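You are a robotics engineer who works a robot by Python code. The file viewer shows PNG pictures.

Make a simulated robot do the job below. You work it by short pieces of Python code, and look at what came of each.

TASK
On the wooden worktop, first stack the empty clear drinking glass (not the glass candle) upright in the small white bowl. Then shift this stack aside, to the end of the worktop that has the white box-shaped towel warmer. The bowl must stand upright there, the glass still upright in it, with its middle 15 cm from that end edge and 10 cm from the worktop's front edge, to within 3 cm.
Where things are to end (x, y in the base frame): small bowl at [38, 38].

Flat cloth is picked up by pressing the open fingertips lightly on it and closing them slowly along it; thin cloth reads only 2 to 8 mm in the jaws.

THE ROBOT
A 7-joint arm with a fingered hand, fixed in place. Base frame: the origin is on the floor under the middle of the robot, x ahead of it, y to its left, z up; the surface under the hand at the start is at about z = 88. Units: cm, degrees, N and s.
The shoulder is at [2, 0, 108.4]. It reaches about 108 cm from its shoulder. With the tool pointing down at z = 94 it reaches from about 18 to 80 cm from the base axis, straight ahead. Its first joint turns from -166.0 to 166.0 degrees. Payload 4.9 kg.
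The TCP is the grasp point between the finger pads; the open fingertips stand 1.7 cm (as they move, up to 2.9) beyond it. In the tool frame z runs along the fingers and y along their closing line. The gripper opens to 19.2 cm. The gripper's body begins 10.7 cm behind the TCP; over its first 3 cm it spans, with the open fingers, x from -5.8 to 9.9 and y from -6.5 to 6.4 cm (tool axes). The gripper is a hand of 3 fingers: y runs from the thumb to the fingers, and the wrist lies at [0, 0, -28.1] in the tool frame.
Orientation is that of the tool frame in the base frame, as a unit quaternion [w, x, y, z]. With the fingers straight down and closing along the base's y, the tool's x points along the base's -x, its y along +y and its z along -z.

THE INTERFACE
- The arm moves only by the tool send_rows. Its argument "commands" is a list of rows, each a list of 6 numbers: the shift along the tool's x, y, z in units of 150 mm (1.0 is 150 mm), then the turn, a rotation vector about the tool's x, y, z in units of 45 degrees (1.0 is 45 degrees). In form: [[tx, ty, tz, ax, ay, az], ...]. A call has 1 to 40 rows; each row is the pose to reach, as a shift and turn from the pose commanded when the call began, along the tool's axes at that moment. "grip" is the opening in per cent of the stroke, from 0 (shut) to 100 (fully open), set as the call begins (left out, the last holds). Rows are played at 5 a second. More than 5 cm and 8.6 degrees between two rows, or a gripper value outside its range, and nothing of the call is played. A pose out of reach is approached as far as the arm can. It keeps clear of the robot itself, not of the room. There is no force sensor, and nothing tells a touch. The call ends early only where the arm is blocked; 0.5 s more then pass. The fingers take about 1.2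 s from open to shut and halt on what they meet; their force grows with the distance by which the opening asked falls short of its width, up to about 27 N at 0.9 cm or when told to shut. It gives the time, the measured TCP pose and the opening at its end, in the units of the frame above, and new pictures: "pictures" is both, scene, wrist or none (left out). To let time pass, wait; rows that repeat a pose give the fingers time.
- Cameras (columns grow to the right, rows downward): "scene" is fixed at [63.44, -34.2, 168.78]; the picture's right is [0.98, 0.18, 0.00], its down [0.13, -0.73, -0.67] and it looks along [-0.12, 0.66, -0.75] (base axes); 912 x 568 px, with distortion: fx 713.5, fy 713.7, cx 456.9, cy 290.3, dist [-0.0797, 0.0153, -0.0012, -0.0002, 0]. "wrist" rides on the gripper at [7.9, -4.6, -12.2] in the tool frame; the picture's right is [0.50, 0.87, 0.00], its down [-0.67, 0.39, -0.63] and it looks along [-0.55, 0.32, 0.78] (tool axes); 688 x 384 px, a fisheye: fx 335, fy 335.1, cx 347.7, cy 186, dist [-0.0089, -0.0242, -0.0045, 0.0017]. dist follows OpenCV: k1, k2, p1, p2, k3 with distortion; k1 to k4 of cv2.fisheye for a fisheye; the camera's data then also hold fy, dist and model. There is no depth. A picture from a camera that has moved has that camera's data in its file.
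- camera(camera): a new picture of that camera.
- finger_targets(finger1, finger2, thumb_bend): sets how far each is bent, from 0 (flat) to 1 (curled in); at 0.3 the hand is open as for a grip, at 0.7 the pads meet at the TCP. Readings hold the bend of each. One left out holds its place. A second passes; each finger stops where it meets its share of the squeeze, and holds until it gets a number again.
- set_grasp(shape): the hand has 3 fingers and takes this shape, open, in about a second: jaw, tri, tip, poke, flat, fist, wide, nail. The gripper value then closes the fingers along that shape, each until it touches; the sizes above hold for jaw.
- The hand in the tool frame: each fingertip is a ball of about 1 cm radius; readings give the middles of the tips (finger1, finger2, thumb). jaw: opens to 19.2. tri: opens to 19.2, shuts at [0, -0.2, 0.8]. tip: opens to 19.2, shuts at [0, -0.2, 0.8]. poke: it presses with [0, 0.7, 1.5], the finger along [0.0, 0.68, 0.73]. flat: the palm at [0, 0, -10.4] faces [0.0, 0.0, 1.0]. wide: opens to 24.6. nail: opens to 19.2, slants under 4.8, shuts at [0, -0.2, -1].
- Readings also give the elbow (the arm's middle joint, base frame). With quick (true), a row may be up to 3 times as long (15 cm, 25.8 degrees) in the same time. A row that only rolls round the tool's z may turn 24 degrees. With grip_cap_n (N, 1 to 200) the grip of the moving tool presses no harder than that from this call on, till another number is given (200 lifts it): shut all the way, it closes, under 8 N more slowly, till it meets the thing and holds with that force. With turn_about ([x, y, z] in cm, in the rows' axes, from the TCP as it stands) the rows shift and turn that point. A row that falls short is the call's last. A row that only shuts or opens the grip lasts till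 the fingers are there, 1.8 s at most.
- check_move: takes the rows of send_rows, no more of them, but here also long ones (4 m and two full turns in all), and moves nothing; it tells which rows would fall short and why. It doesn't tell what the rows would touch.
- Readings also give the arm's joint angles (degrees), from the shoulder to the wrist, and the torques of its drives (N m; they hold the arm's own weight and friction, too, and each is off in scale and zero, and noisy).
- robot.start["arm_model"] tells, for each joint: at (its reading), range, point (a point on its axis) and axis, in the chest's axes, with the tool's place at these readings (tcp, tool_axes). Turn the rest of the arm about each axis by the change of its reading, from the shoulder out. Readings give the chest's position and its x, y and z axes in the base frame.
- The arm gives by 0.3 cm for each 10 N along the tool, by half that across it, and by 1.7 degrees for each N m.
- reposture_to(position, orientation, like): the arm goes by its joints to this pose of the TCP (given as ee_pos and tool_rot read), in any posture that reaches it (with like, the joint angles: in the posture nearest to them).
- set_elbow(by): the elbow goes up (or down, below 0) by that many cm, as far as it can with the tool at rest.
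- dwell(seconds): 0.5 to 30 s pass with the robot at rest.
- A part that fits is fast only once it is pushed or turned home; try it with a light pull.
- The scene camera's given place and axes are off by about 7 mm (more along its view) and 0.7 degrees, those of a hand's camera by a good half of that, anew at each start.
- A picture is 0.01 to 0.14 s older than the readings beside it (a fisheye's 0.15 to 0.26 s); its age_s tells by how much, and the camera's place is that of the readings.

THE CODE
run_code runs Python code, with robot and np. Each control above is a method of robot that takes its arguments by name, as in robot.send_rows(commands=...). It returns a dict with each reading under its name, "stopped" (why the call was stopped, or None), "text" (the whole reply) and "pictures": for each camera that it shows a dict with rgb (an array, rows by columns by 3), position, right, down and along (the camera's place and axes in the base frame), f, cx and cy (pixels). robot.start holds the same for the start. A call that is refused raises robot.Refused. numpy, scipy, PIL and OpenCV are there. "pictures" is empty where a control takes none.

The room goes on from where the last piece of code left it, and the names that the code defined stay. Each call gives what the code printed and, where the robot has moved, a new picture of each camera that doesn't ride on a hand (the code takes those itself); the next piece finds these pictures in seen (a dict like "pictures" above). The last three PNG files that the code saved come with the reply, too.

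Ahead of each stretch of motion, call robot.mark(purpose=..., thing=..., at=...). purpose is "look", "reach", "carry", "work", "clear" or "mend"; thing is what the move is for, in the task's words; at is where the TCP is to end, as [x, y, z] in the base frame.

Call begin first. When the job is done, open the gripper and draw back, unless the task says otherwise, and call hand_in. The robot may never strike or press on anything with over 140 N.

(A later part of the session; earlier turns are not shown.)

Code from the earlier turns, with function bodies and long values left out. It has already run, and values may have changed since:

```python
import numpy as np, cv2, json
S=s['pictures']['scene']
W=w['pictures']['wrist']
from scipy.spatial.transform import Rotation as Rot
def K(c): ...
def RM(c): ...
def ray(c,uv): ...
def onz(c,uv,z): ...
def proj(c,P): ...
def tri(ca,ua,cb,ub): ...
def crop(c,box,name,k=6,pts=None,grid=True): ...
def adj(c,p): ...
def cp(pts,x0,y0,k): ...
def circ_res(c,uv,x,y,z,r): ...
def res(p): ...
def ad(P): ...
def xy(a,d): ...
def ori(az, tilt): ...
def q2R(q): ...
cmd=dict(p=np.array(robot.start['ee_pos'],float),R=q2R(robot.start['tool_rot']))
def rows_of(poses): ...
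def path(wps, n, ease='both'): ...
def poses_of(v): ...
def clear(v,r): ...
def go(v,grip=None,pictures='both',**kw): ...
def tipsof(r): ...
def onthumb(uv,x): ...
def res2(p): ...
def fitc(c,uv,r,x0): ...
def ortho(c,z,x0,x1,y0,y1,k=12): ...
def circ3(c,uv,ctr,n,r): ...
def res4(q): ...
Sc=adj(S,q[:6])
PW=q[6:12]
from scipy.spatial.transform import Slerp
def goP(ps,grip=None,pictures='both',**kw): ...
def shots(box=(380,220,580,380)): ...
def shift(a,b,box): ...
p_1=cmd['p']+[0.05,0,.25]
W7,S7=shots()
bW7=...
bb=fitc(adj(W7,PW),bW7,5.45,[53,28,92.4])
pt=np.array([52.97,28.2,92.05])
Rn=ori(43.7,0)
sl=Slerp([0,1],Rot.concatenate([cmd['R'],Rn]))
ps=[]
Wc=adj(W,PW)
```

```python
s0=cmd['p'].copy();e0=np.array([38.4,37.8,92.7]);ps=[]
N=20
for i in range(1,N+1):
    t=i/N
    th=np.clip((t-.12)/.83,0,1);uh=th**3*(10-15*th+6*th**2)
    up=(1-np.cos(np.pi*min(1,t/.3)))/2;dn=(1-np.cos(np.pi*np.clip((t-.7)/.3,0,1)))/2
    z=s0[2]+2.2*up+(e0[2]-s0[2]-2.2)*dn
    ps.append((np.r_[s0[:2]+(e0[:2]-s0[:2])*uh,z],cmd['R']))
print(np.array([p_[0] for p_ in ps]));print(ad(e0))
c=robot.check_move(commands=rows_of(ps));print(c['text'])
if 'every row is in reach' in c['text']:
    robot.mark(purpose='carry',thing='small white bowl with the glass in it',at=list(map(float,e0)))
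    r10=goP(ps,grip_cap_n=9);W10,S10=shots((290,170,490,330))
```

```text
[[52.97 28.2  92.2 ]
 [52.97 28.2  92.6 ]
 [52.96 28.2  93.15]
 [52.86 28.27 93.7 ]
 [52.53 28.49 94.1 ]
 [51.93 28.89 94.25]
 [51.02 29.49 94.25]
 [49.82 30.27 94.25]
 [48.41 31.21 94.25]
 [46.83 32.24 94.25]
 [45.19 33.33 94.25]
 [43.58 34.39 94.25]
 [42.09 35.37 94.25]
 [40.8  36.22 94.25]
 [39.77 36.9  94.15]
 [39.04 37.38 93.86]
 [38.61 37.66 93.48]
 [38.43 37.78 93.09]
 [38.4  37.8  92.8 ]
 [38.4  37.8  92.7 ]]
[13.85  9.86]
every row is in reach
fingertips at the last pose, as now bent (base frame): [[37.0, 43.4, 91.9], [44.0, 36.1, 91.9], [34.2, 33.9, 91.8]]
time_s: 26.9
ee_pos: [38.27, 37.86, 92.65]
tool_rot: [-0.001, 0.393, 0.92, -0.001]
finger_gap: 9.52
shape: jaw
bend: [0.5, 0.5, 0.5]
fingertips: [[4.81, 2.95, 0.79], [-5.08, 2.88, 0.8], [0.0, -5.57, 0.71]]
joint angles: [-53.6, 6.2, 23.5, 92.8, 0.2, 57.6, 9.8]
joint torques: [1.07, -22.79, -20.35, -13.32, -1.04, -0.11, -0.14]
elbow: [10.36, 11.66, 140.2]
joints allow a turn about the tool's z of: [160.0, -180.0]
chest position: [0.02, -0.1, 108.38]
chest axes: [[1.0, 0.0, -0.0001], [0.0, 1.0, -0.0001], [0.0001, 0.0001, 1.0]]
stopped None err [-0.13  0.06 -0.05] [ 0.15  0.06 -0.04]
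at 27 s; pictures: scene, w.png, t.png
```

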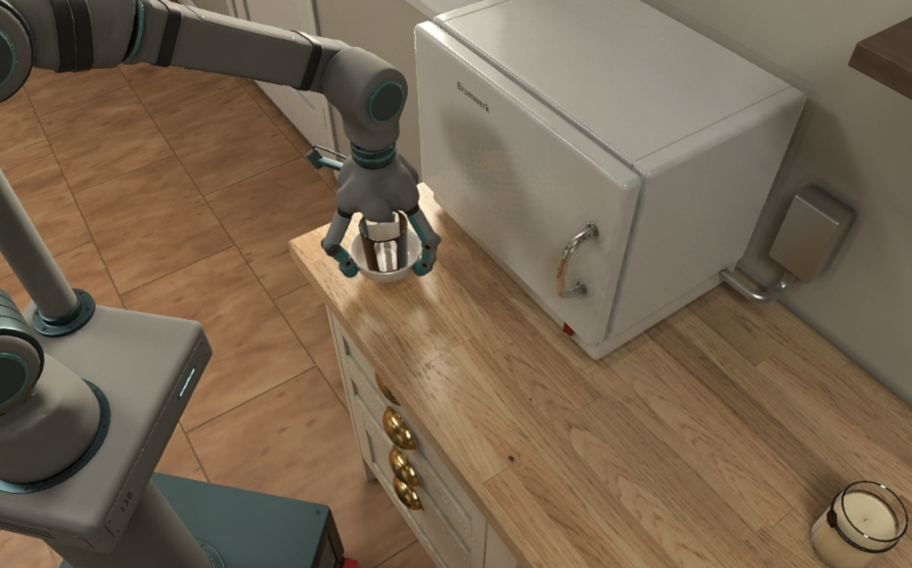

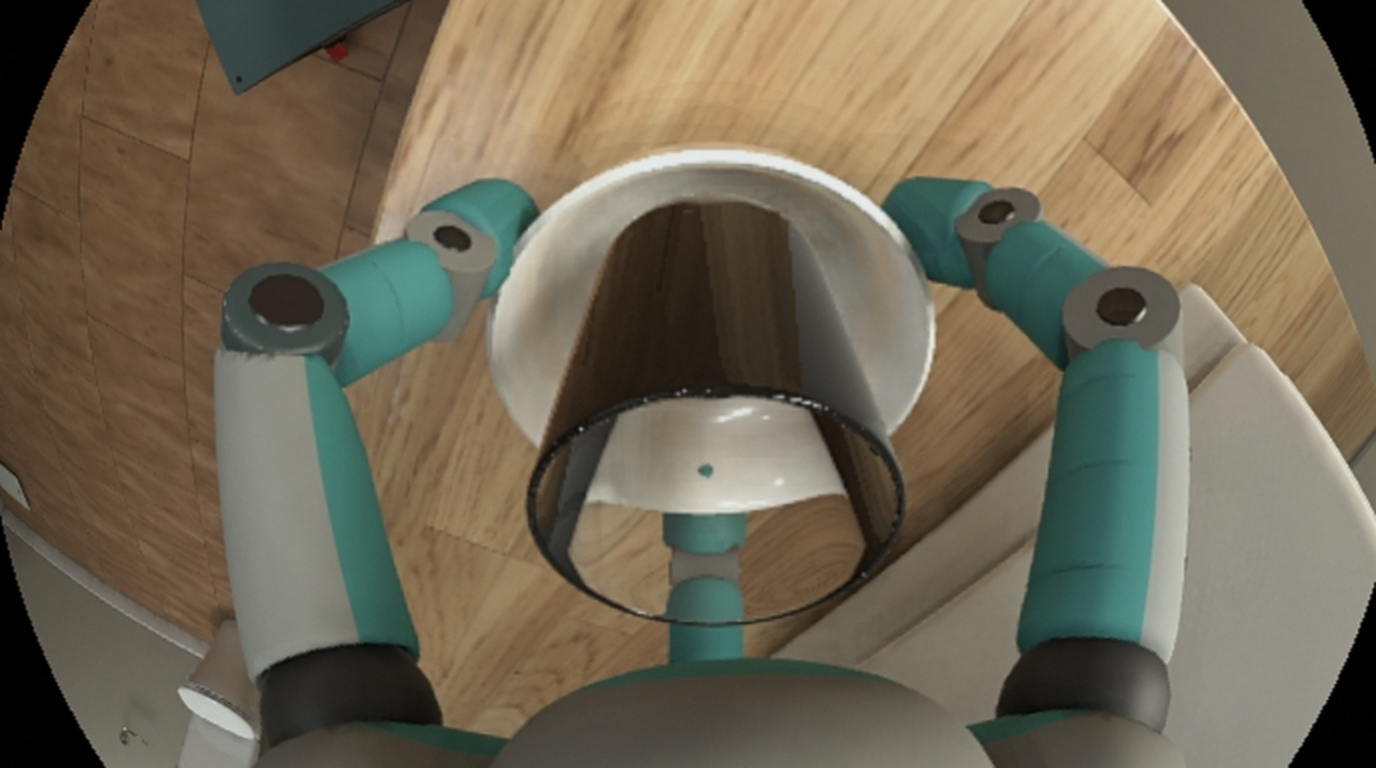

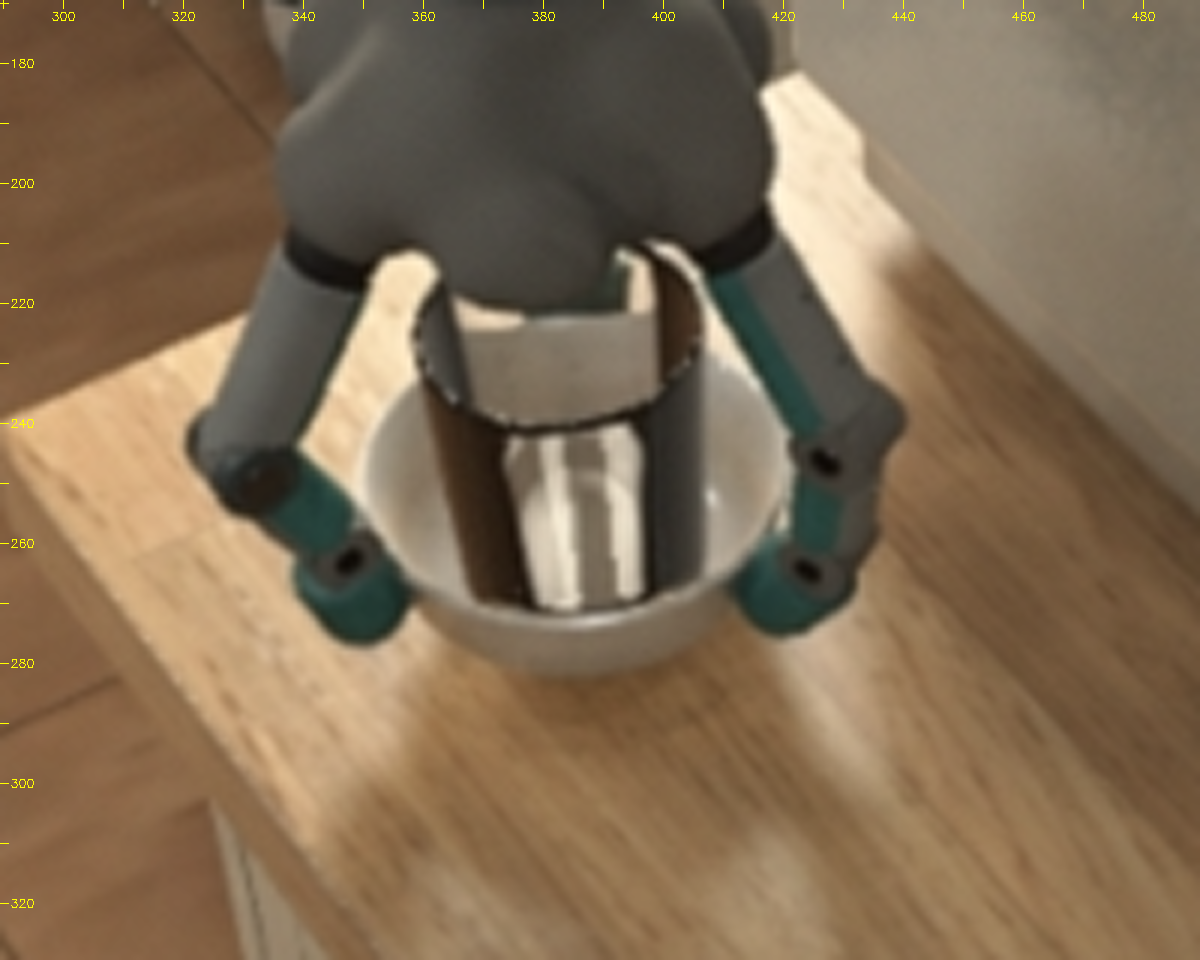

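```python
c=adj(W10,PW)
E=onz(c,np.array([(1162,3),(1218,78),(1273,163),(1325,265),(1370,385)])/2-.25,88.3);F=onz(c,np.array([(446,3),(425,70),(398,150),(376,235)])/2-.25,88.3)
print(ad(E),ad(F))
def dl(P,x):
    P=P[:,:2];m=P.mean(0);u=np.linalg.svd(P-m)[2][1];return abs((x-m)@u)
x=np.array(r10['ee_pos'][:2]);de,df=dl(E,x),dl(F,x);print('to end',de,'to front',df)
if abs(de-15)<1.3 and abs(df-10)<1.3:
    p_0=cmd['p'].copy();dlt=np.array([0,0,-1.0])
    robot.mark(purpose='carry',thing='small white bowl with the glass in it',at=list(map(float,p_0+dlt)))
    r11=goP([(p_0+dlt*u,cmd['R']) for u in (.3,.6,.85,1)]);W11,S11=shots((290,170,490,330))
```

```text
[[-1.07 16.33]
 [-1.06 19.84]
 [-1.13 24.61]
 [-1.22 32.1 ]
 [-1.44 46.28]] [[10.28 -0.05]
 [12.24  0.14]
 [14.8   0.21]
 [17.79  0.37]]
to end 14.663966834195506 to front 9.631568716242773
time_s: 28.0
ee_pos: [38.33, 37.84, 91.83]
tool_rot: [-0.001, 0.393, 0.92, 0.0]
finger_gap: 9.53
shape: jaw
bend: [0.5, 0.5, 0.5]
fingertips: [[4.89, 2.67, 0.75], [-5.14, 2.92, 0.75], [0.08, -5.77, 0.69]]
joint angles: [-53.6, 6.6, 24.0, 92.9, 0.1, 56.5, 9.8]
joint torques: [0.35, -20.31, -18.83, -11.98, -0.96, -0.25, -0.14]
elbow: [10.89, 12.12, 139.99]
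joints allow a turn about the tool's z of: [160.0, -180.0]
chest position: [0.01, -0.1, 108.38]
chest axes: [[1.0, 0.0, 0.0], [0.0, 1.0, -0.0001], [0.0, 0.0001, 1.0]]
stopped None err [-0.07  0.04  0.13] [ 0.05  0.11 -0.04]
at 28 s; pictures: scene, w.png, t.png
```

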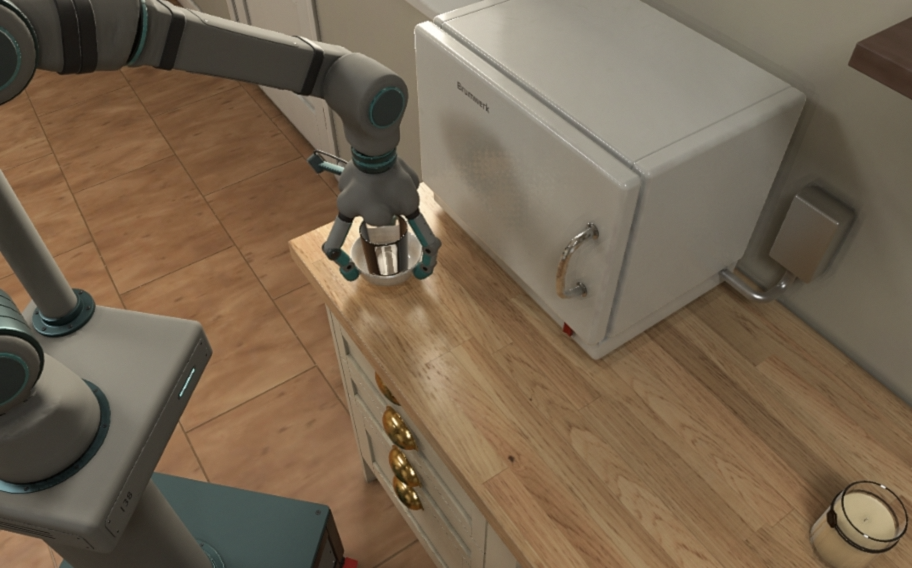

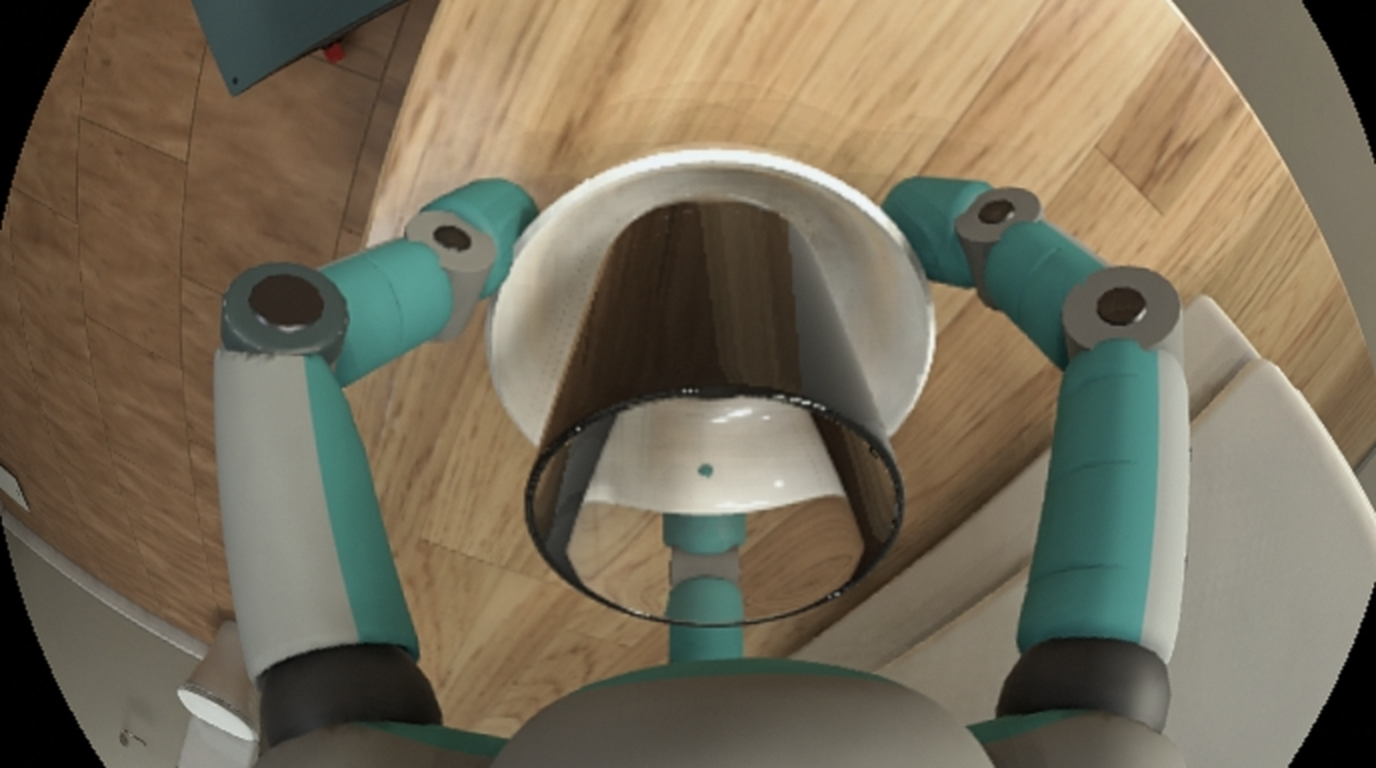

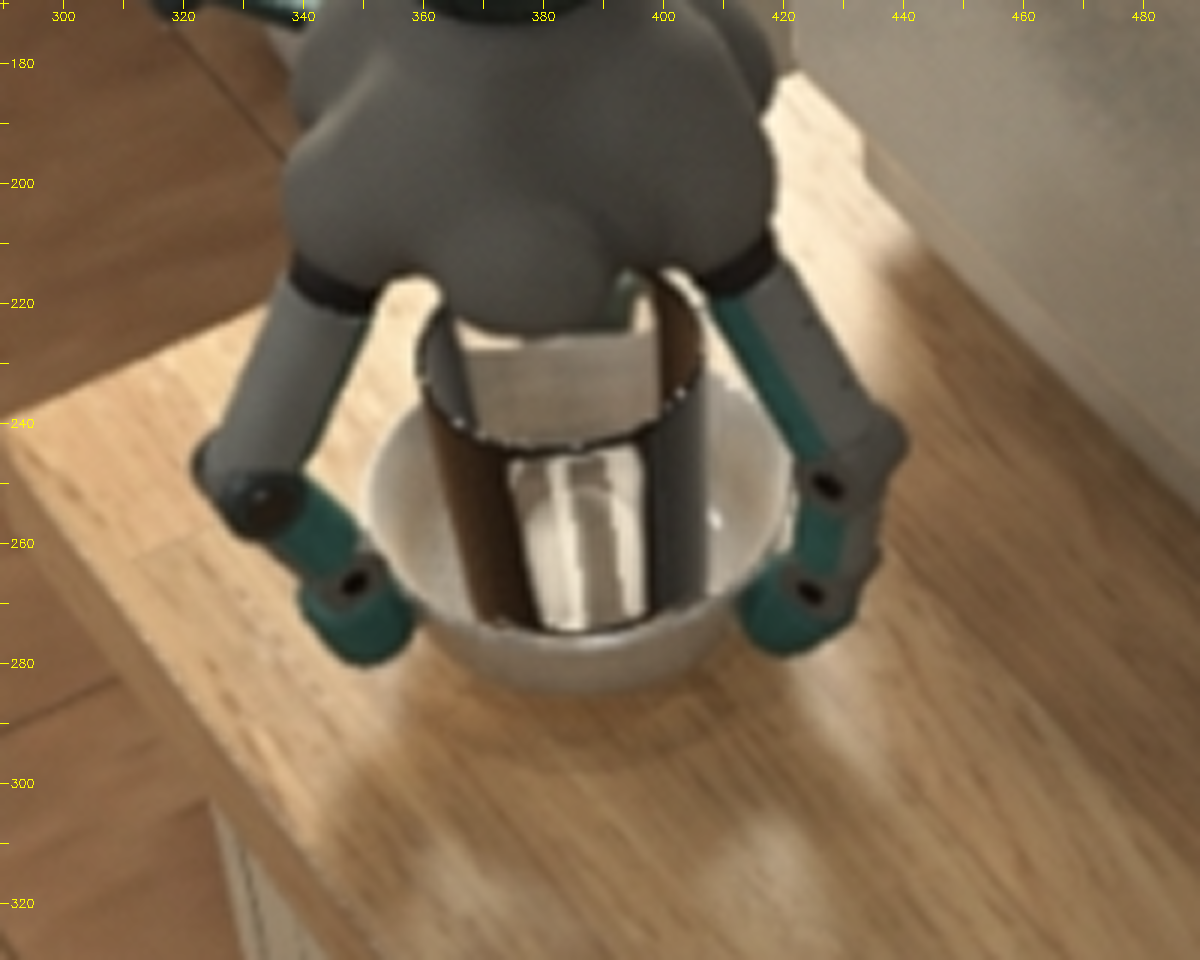

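```python
p_0=cmd['p'].copy();pe=p_0+[-2.0,-2.0,19]
ps=[(p_0+[0,0,.1],cmd['R'])]*3
for i in range(1,11):
    u=(1-np.cos(np.pi*i/10))/2;h=np.clip((u-.45)/.55,0,1)**1.5
    ps.append((np.r_[p_0[:2]+(pe[:2]-p_0[:2])*h,p_0[2]+.1+(pe[2]-p_0[2]-.1)*u],cmd['R']))
c=robot.check_move(commands=rows_of(ps));print(c['text'],clear(np.array([[*p_[0],43.7,0] for p_ in ps]),10.6).min())
if 'every row is in reach' in c['text']:
    robot.mark(purpose='clear',thing='small white bowl with the glass in it',at=list(map(float,pe)))
    r12=goP(ps,grip=100);W12,S12=shots((290,170,490,330))
```

```text
every row is in reach
fingertips at the last pose, as now bent (base frame): [[35.0, 41.3, 110.0], [42.0, 34.1, 109.9], [32.2, 31.8, 109.9]] 5.937100000000003
time_s: 32.1
ee_pos: [36.29, 35.77, 110.76]
tool_rot: [-0.001, 0.393, 0.92, 0.0]
finger_gap: 19.04
shape: jaw
bend: [0.3, 0.3, 0.3]
fingertips: [[9.2, 5.3, 0.71], [-9.13, 5.19, 0.83], [-0.06, -10.65, 0.67]]
joint angles: [-54.1, -2.5, 14.8, 89.1, 0.1, 78.6, 10.4]
joint torques: [0.2, -16.58, -17.52, -13.64, -1.04, 0.07, -0.13]
elbow: [6.29, 5.59, 143.32]
joints allow a turn about the tool's z of: [160.0, -180.0]
chest position: [0.01, -0.1, 108.38]
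chest axes: [[1.0, 0.0, 0.0], [0.0, 1.0, -0.0001], [0.0, 0.0001, 1.0]]
stopped None err [-0.11 -0.03  0.06] [ 0.05  0.11 -0.04]
at 32 s; pictures: scene, w.png, t.png
```

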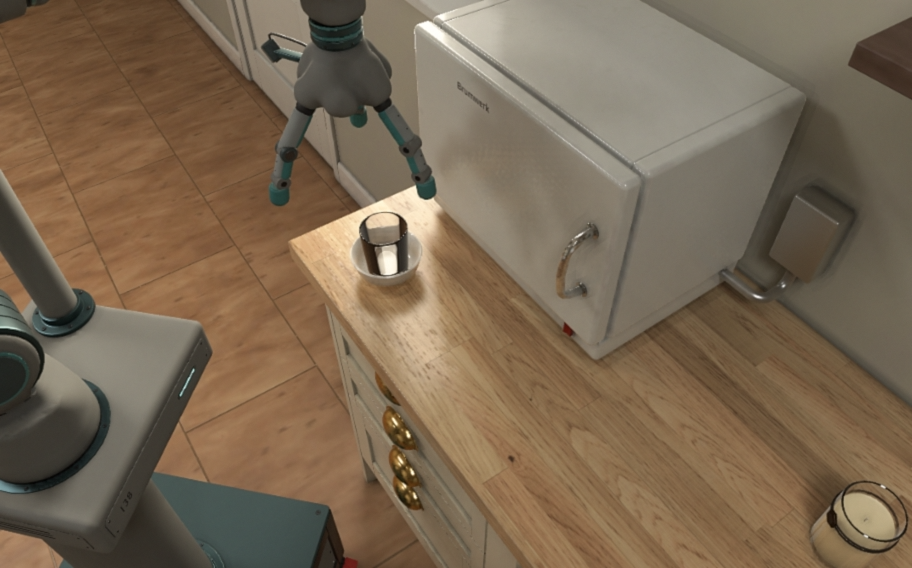

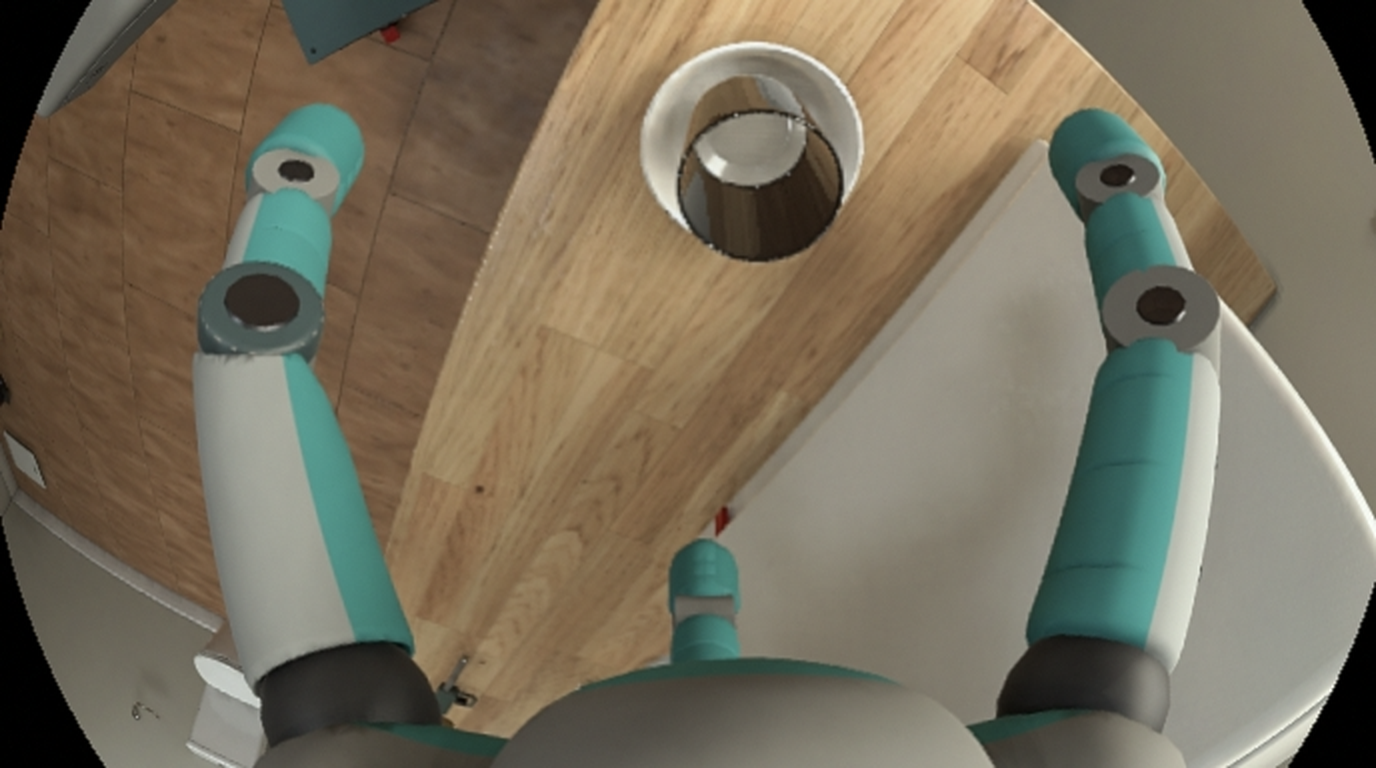

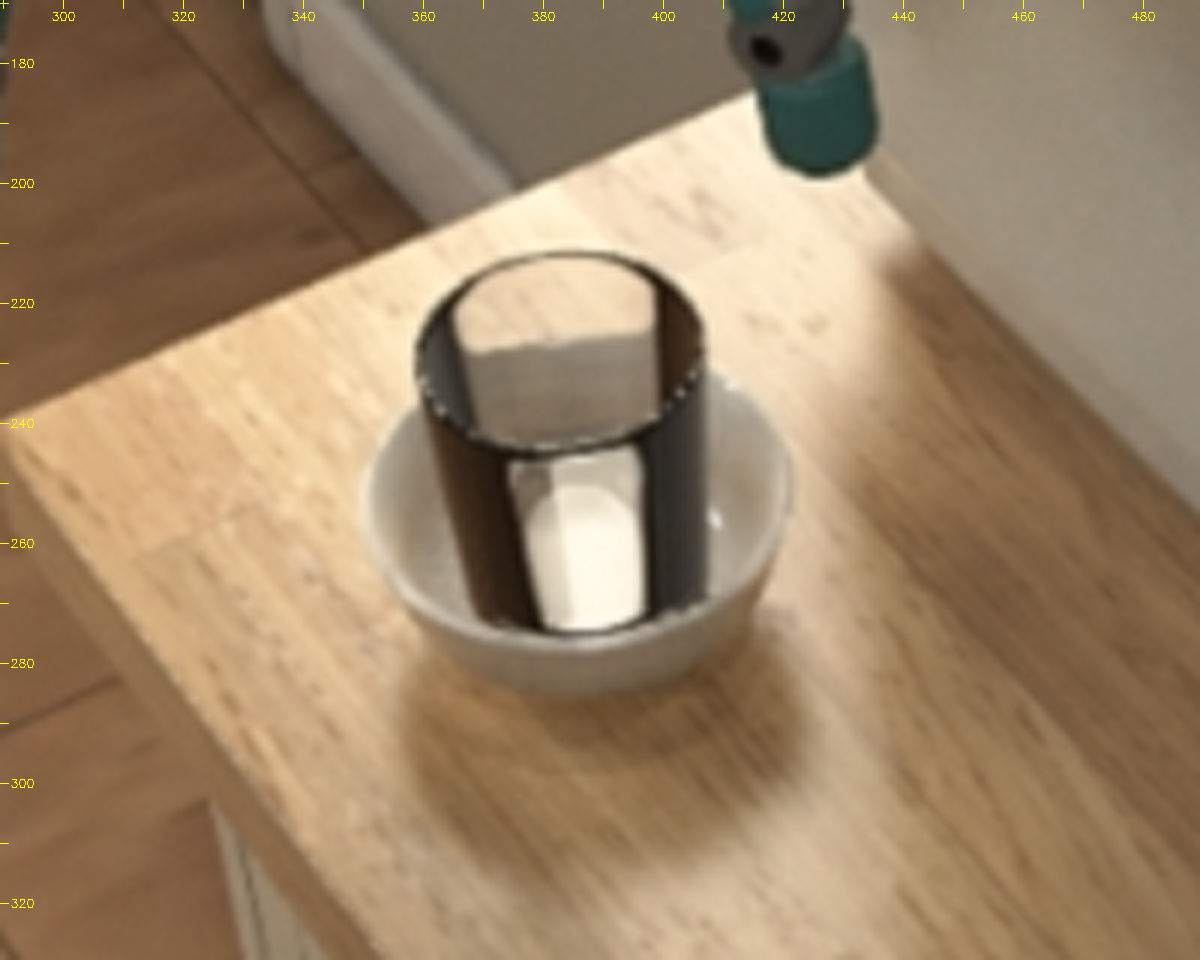

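```python
c=adj(W12,PW)
b12=np.array([(660,200),(640,145),(655,92),(700,52),(750,41),(805,54),(848,92),(864,145),(853,190)])/2-.25
g12=np.array([(677,190),(690,145),(725,117),(762,109),(805,120),(835,152),(844,190),(830,228),(795,255),(758,262),(715,250),(688,222)])/2-.25
B=fitc(c,b12,5.45,[38,38,92]);G=fitc(c,g12,3.52,[38,38,97]);print(B,G)
gs=cp([(415,360),(445,298),(510,258),(570,248),(650,268),(700,315),(703,365),(660,420),(590,452),(520,458),(450,428)],290,170,6)
bs=cp([(358,500),(378,440),(760,400),(797,475),(770,555),(690,620),(580,650),(480,638),(395,585)],290,170,6)
print(fitc(Sc,bs,5.45,[38,38,92]),onz(Sc,(383.5,228),97),onz(Sc,(386,252),92.3))
E=onz(c,np.array([(1030,3),(1100,65),(1170,143),(1278,288)])/2-.25,88.3);F=onz(c,np.array([(598,3),(545,115),(480,265),(415,460)])/2-.25,88.3)
print('end',dl(E,B[:2]),'front',dl(F,B[:2]))
print('warmer',shift(S,S12,(545,215,640,365)),'candle',shift(S,S12,(805,475,910,565)))
```

```text
[38.38 37.68 92.41] [38.35 37.63 97.42]
[38.64 37.68 92.48] [[38.63 37.9  97.  ]] [[38.68 37.61 92.3 ]]
end 14.911274275486196 front 10.029187597675218
warmer [-0.08  0.07] candle [ 0.01 -0.01]
at 32 s; pictures: none, as the robot has not moved
```

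Request:
hand_in()

```text
Handed in.
```

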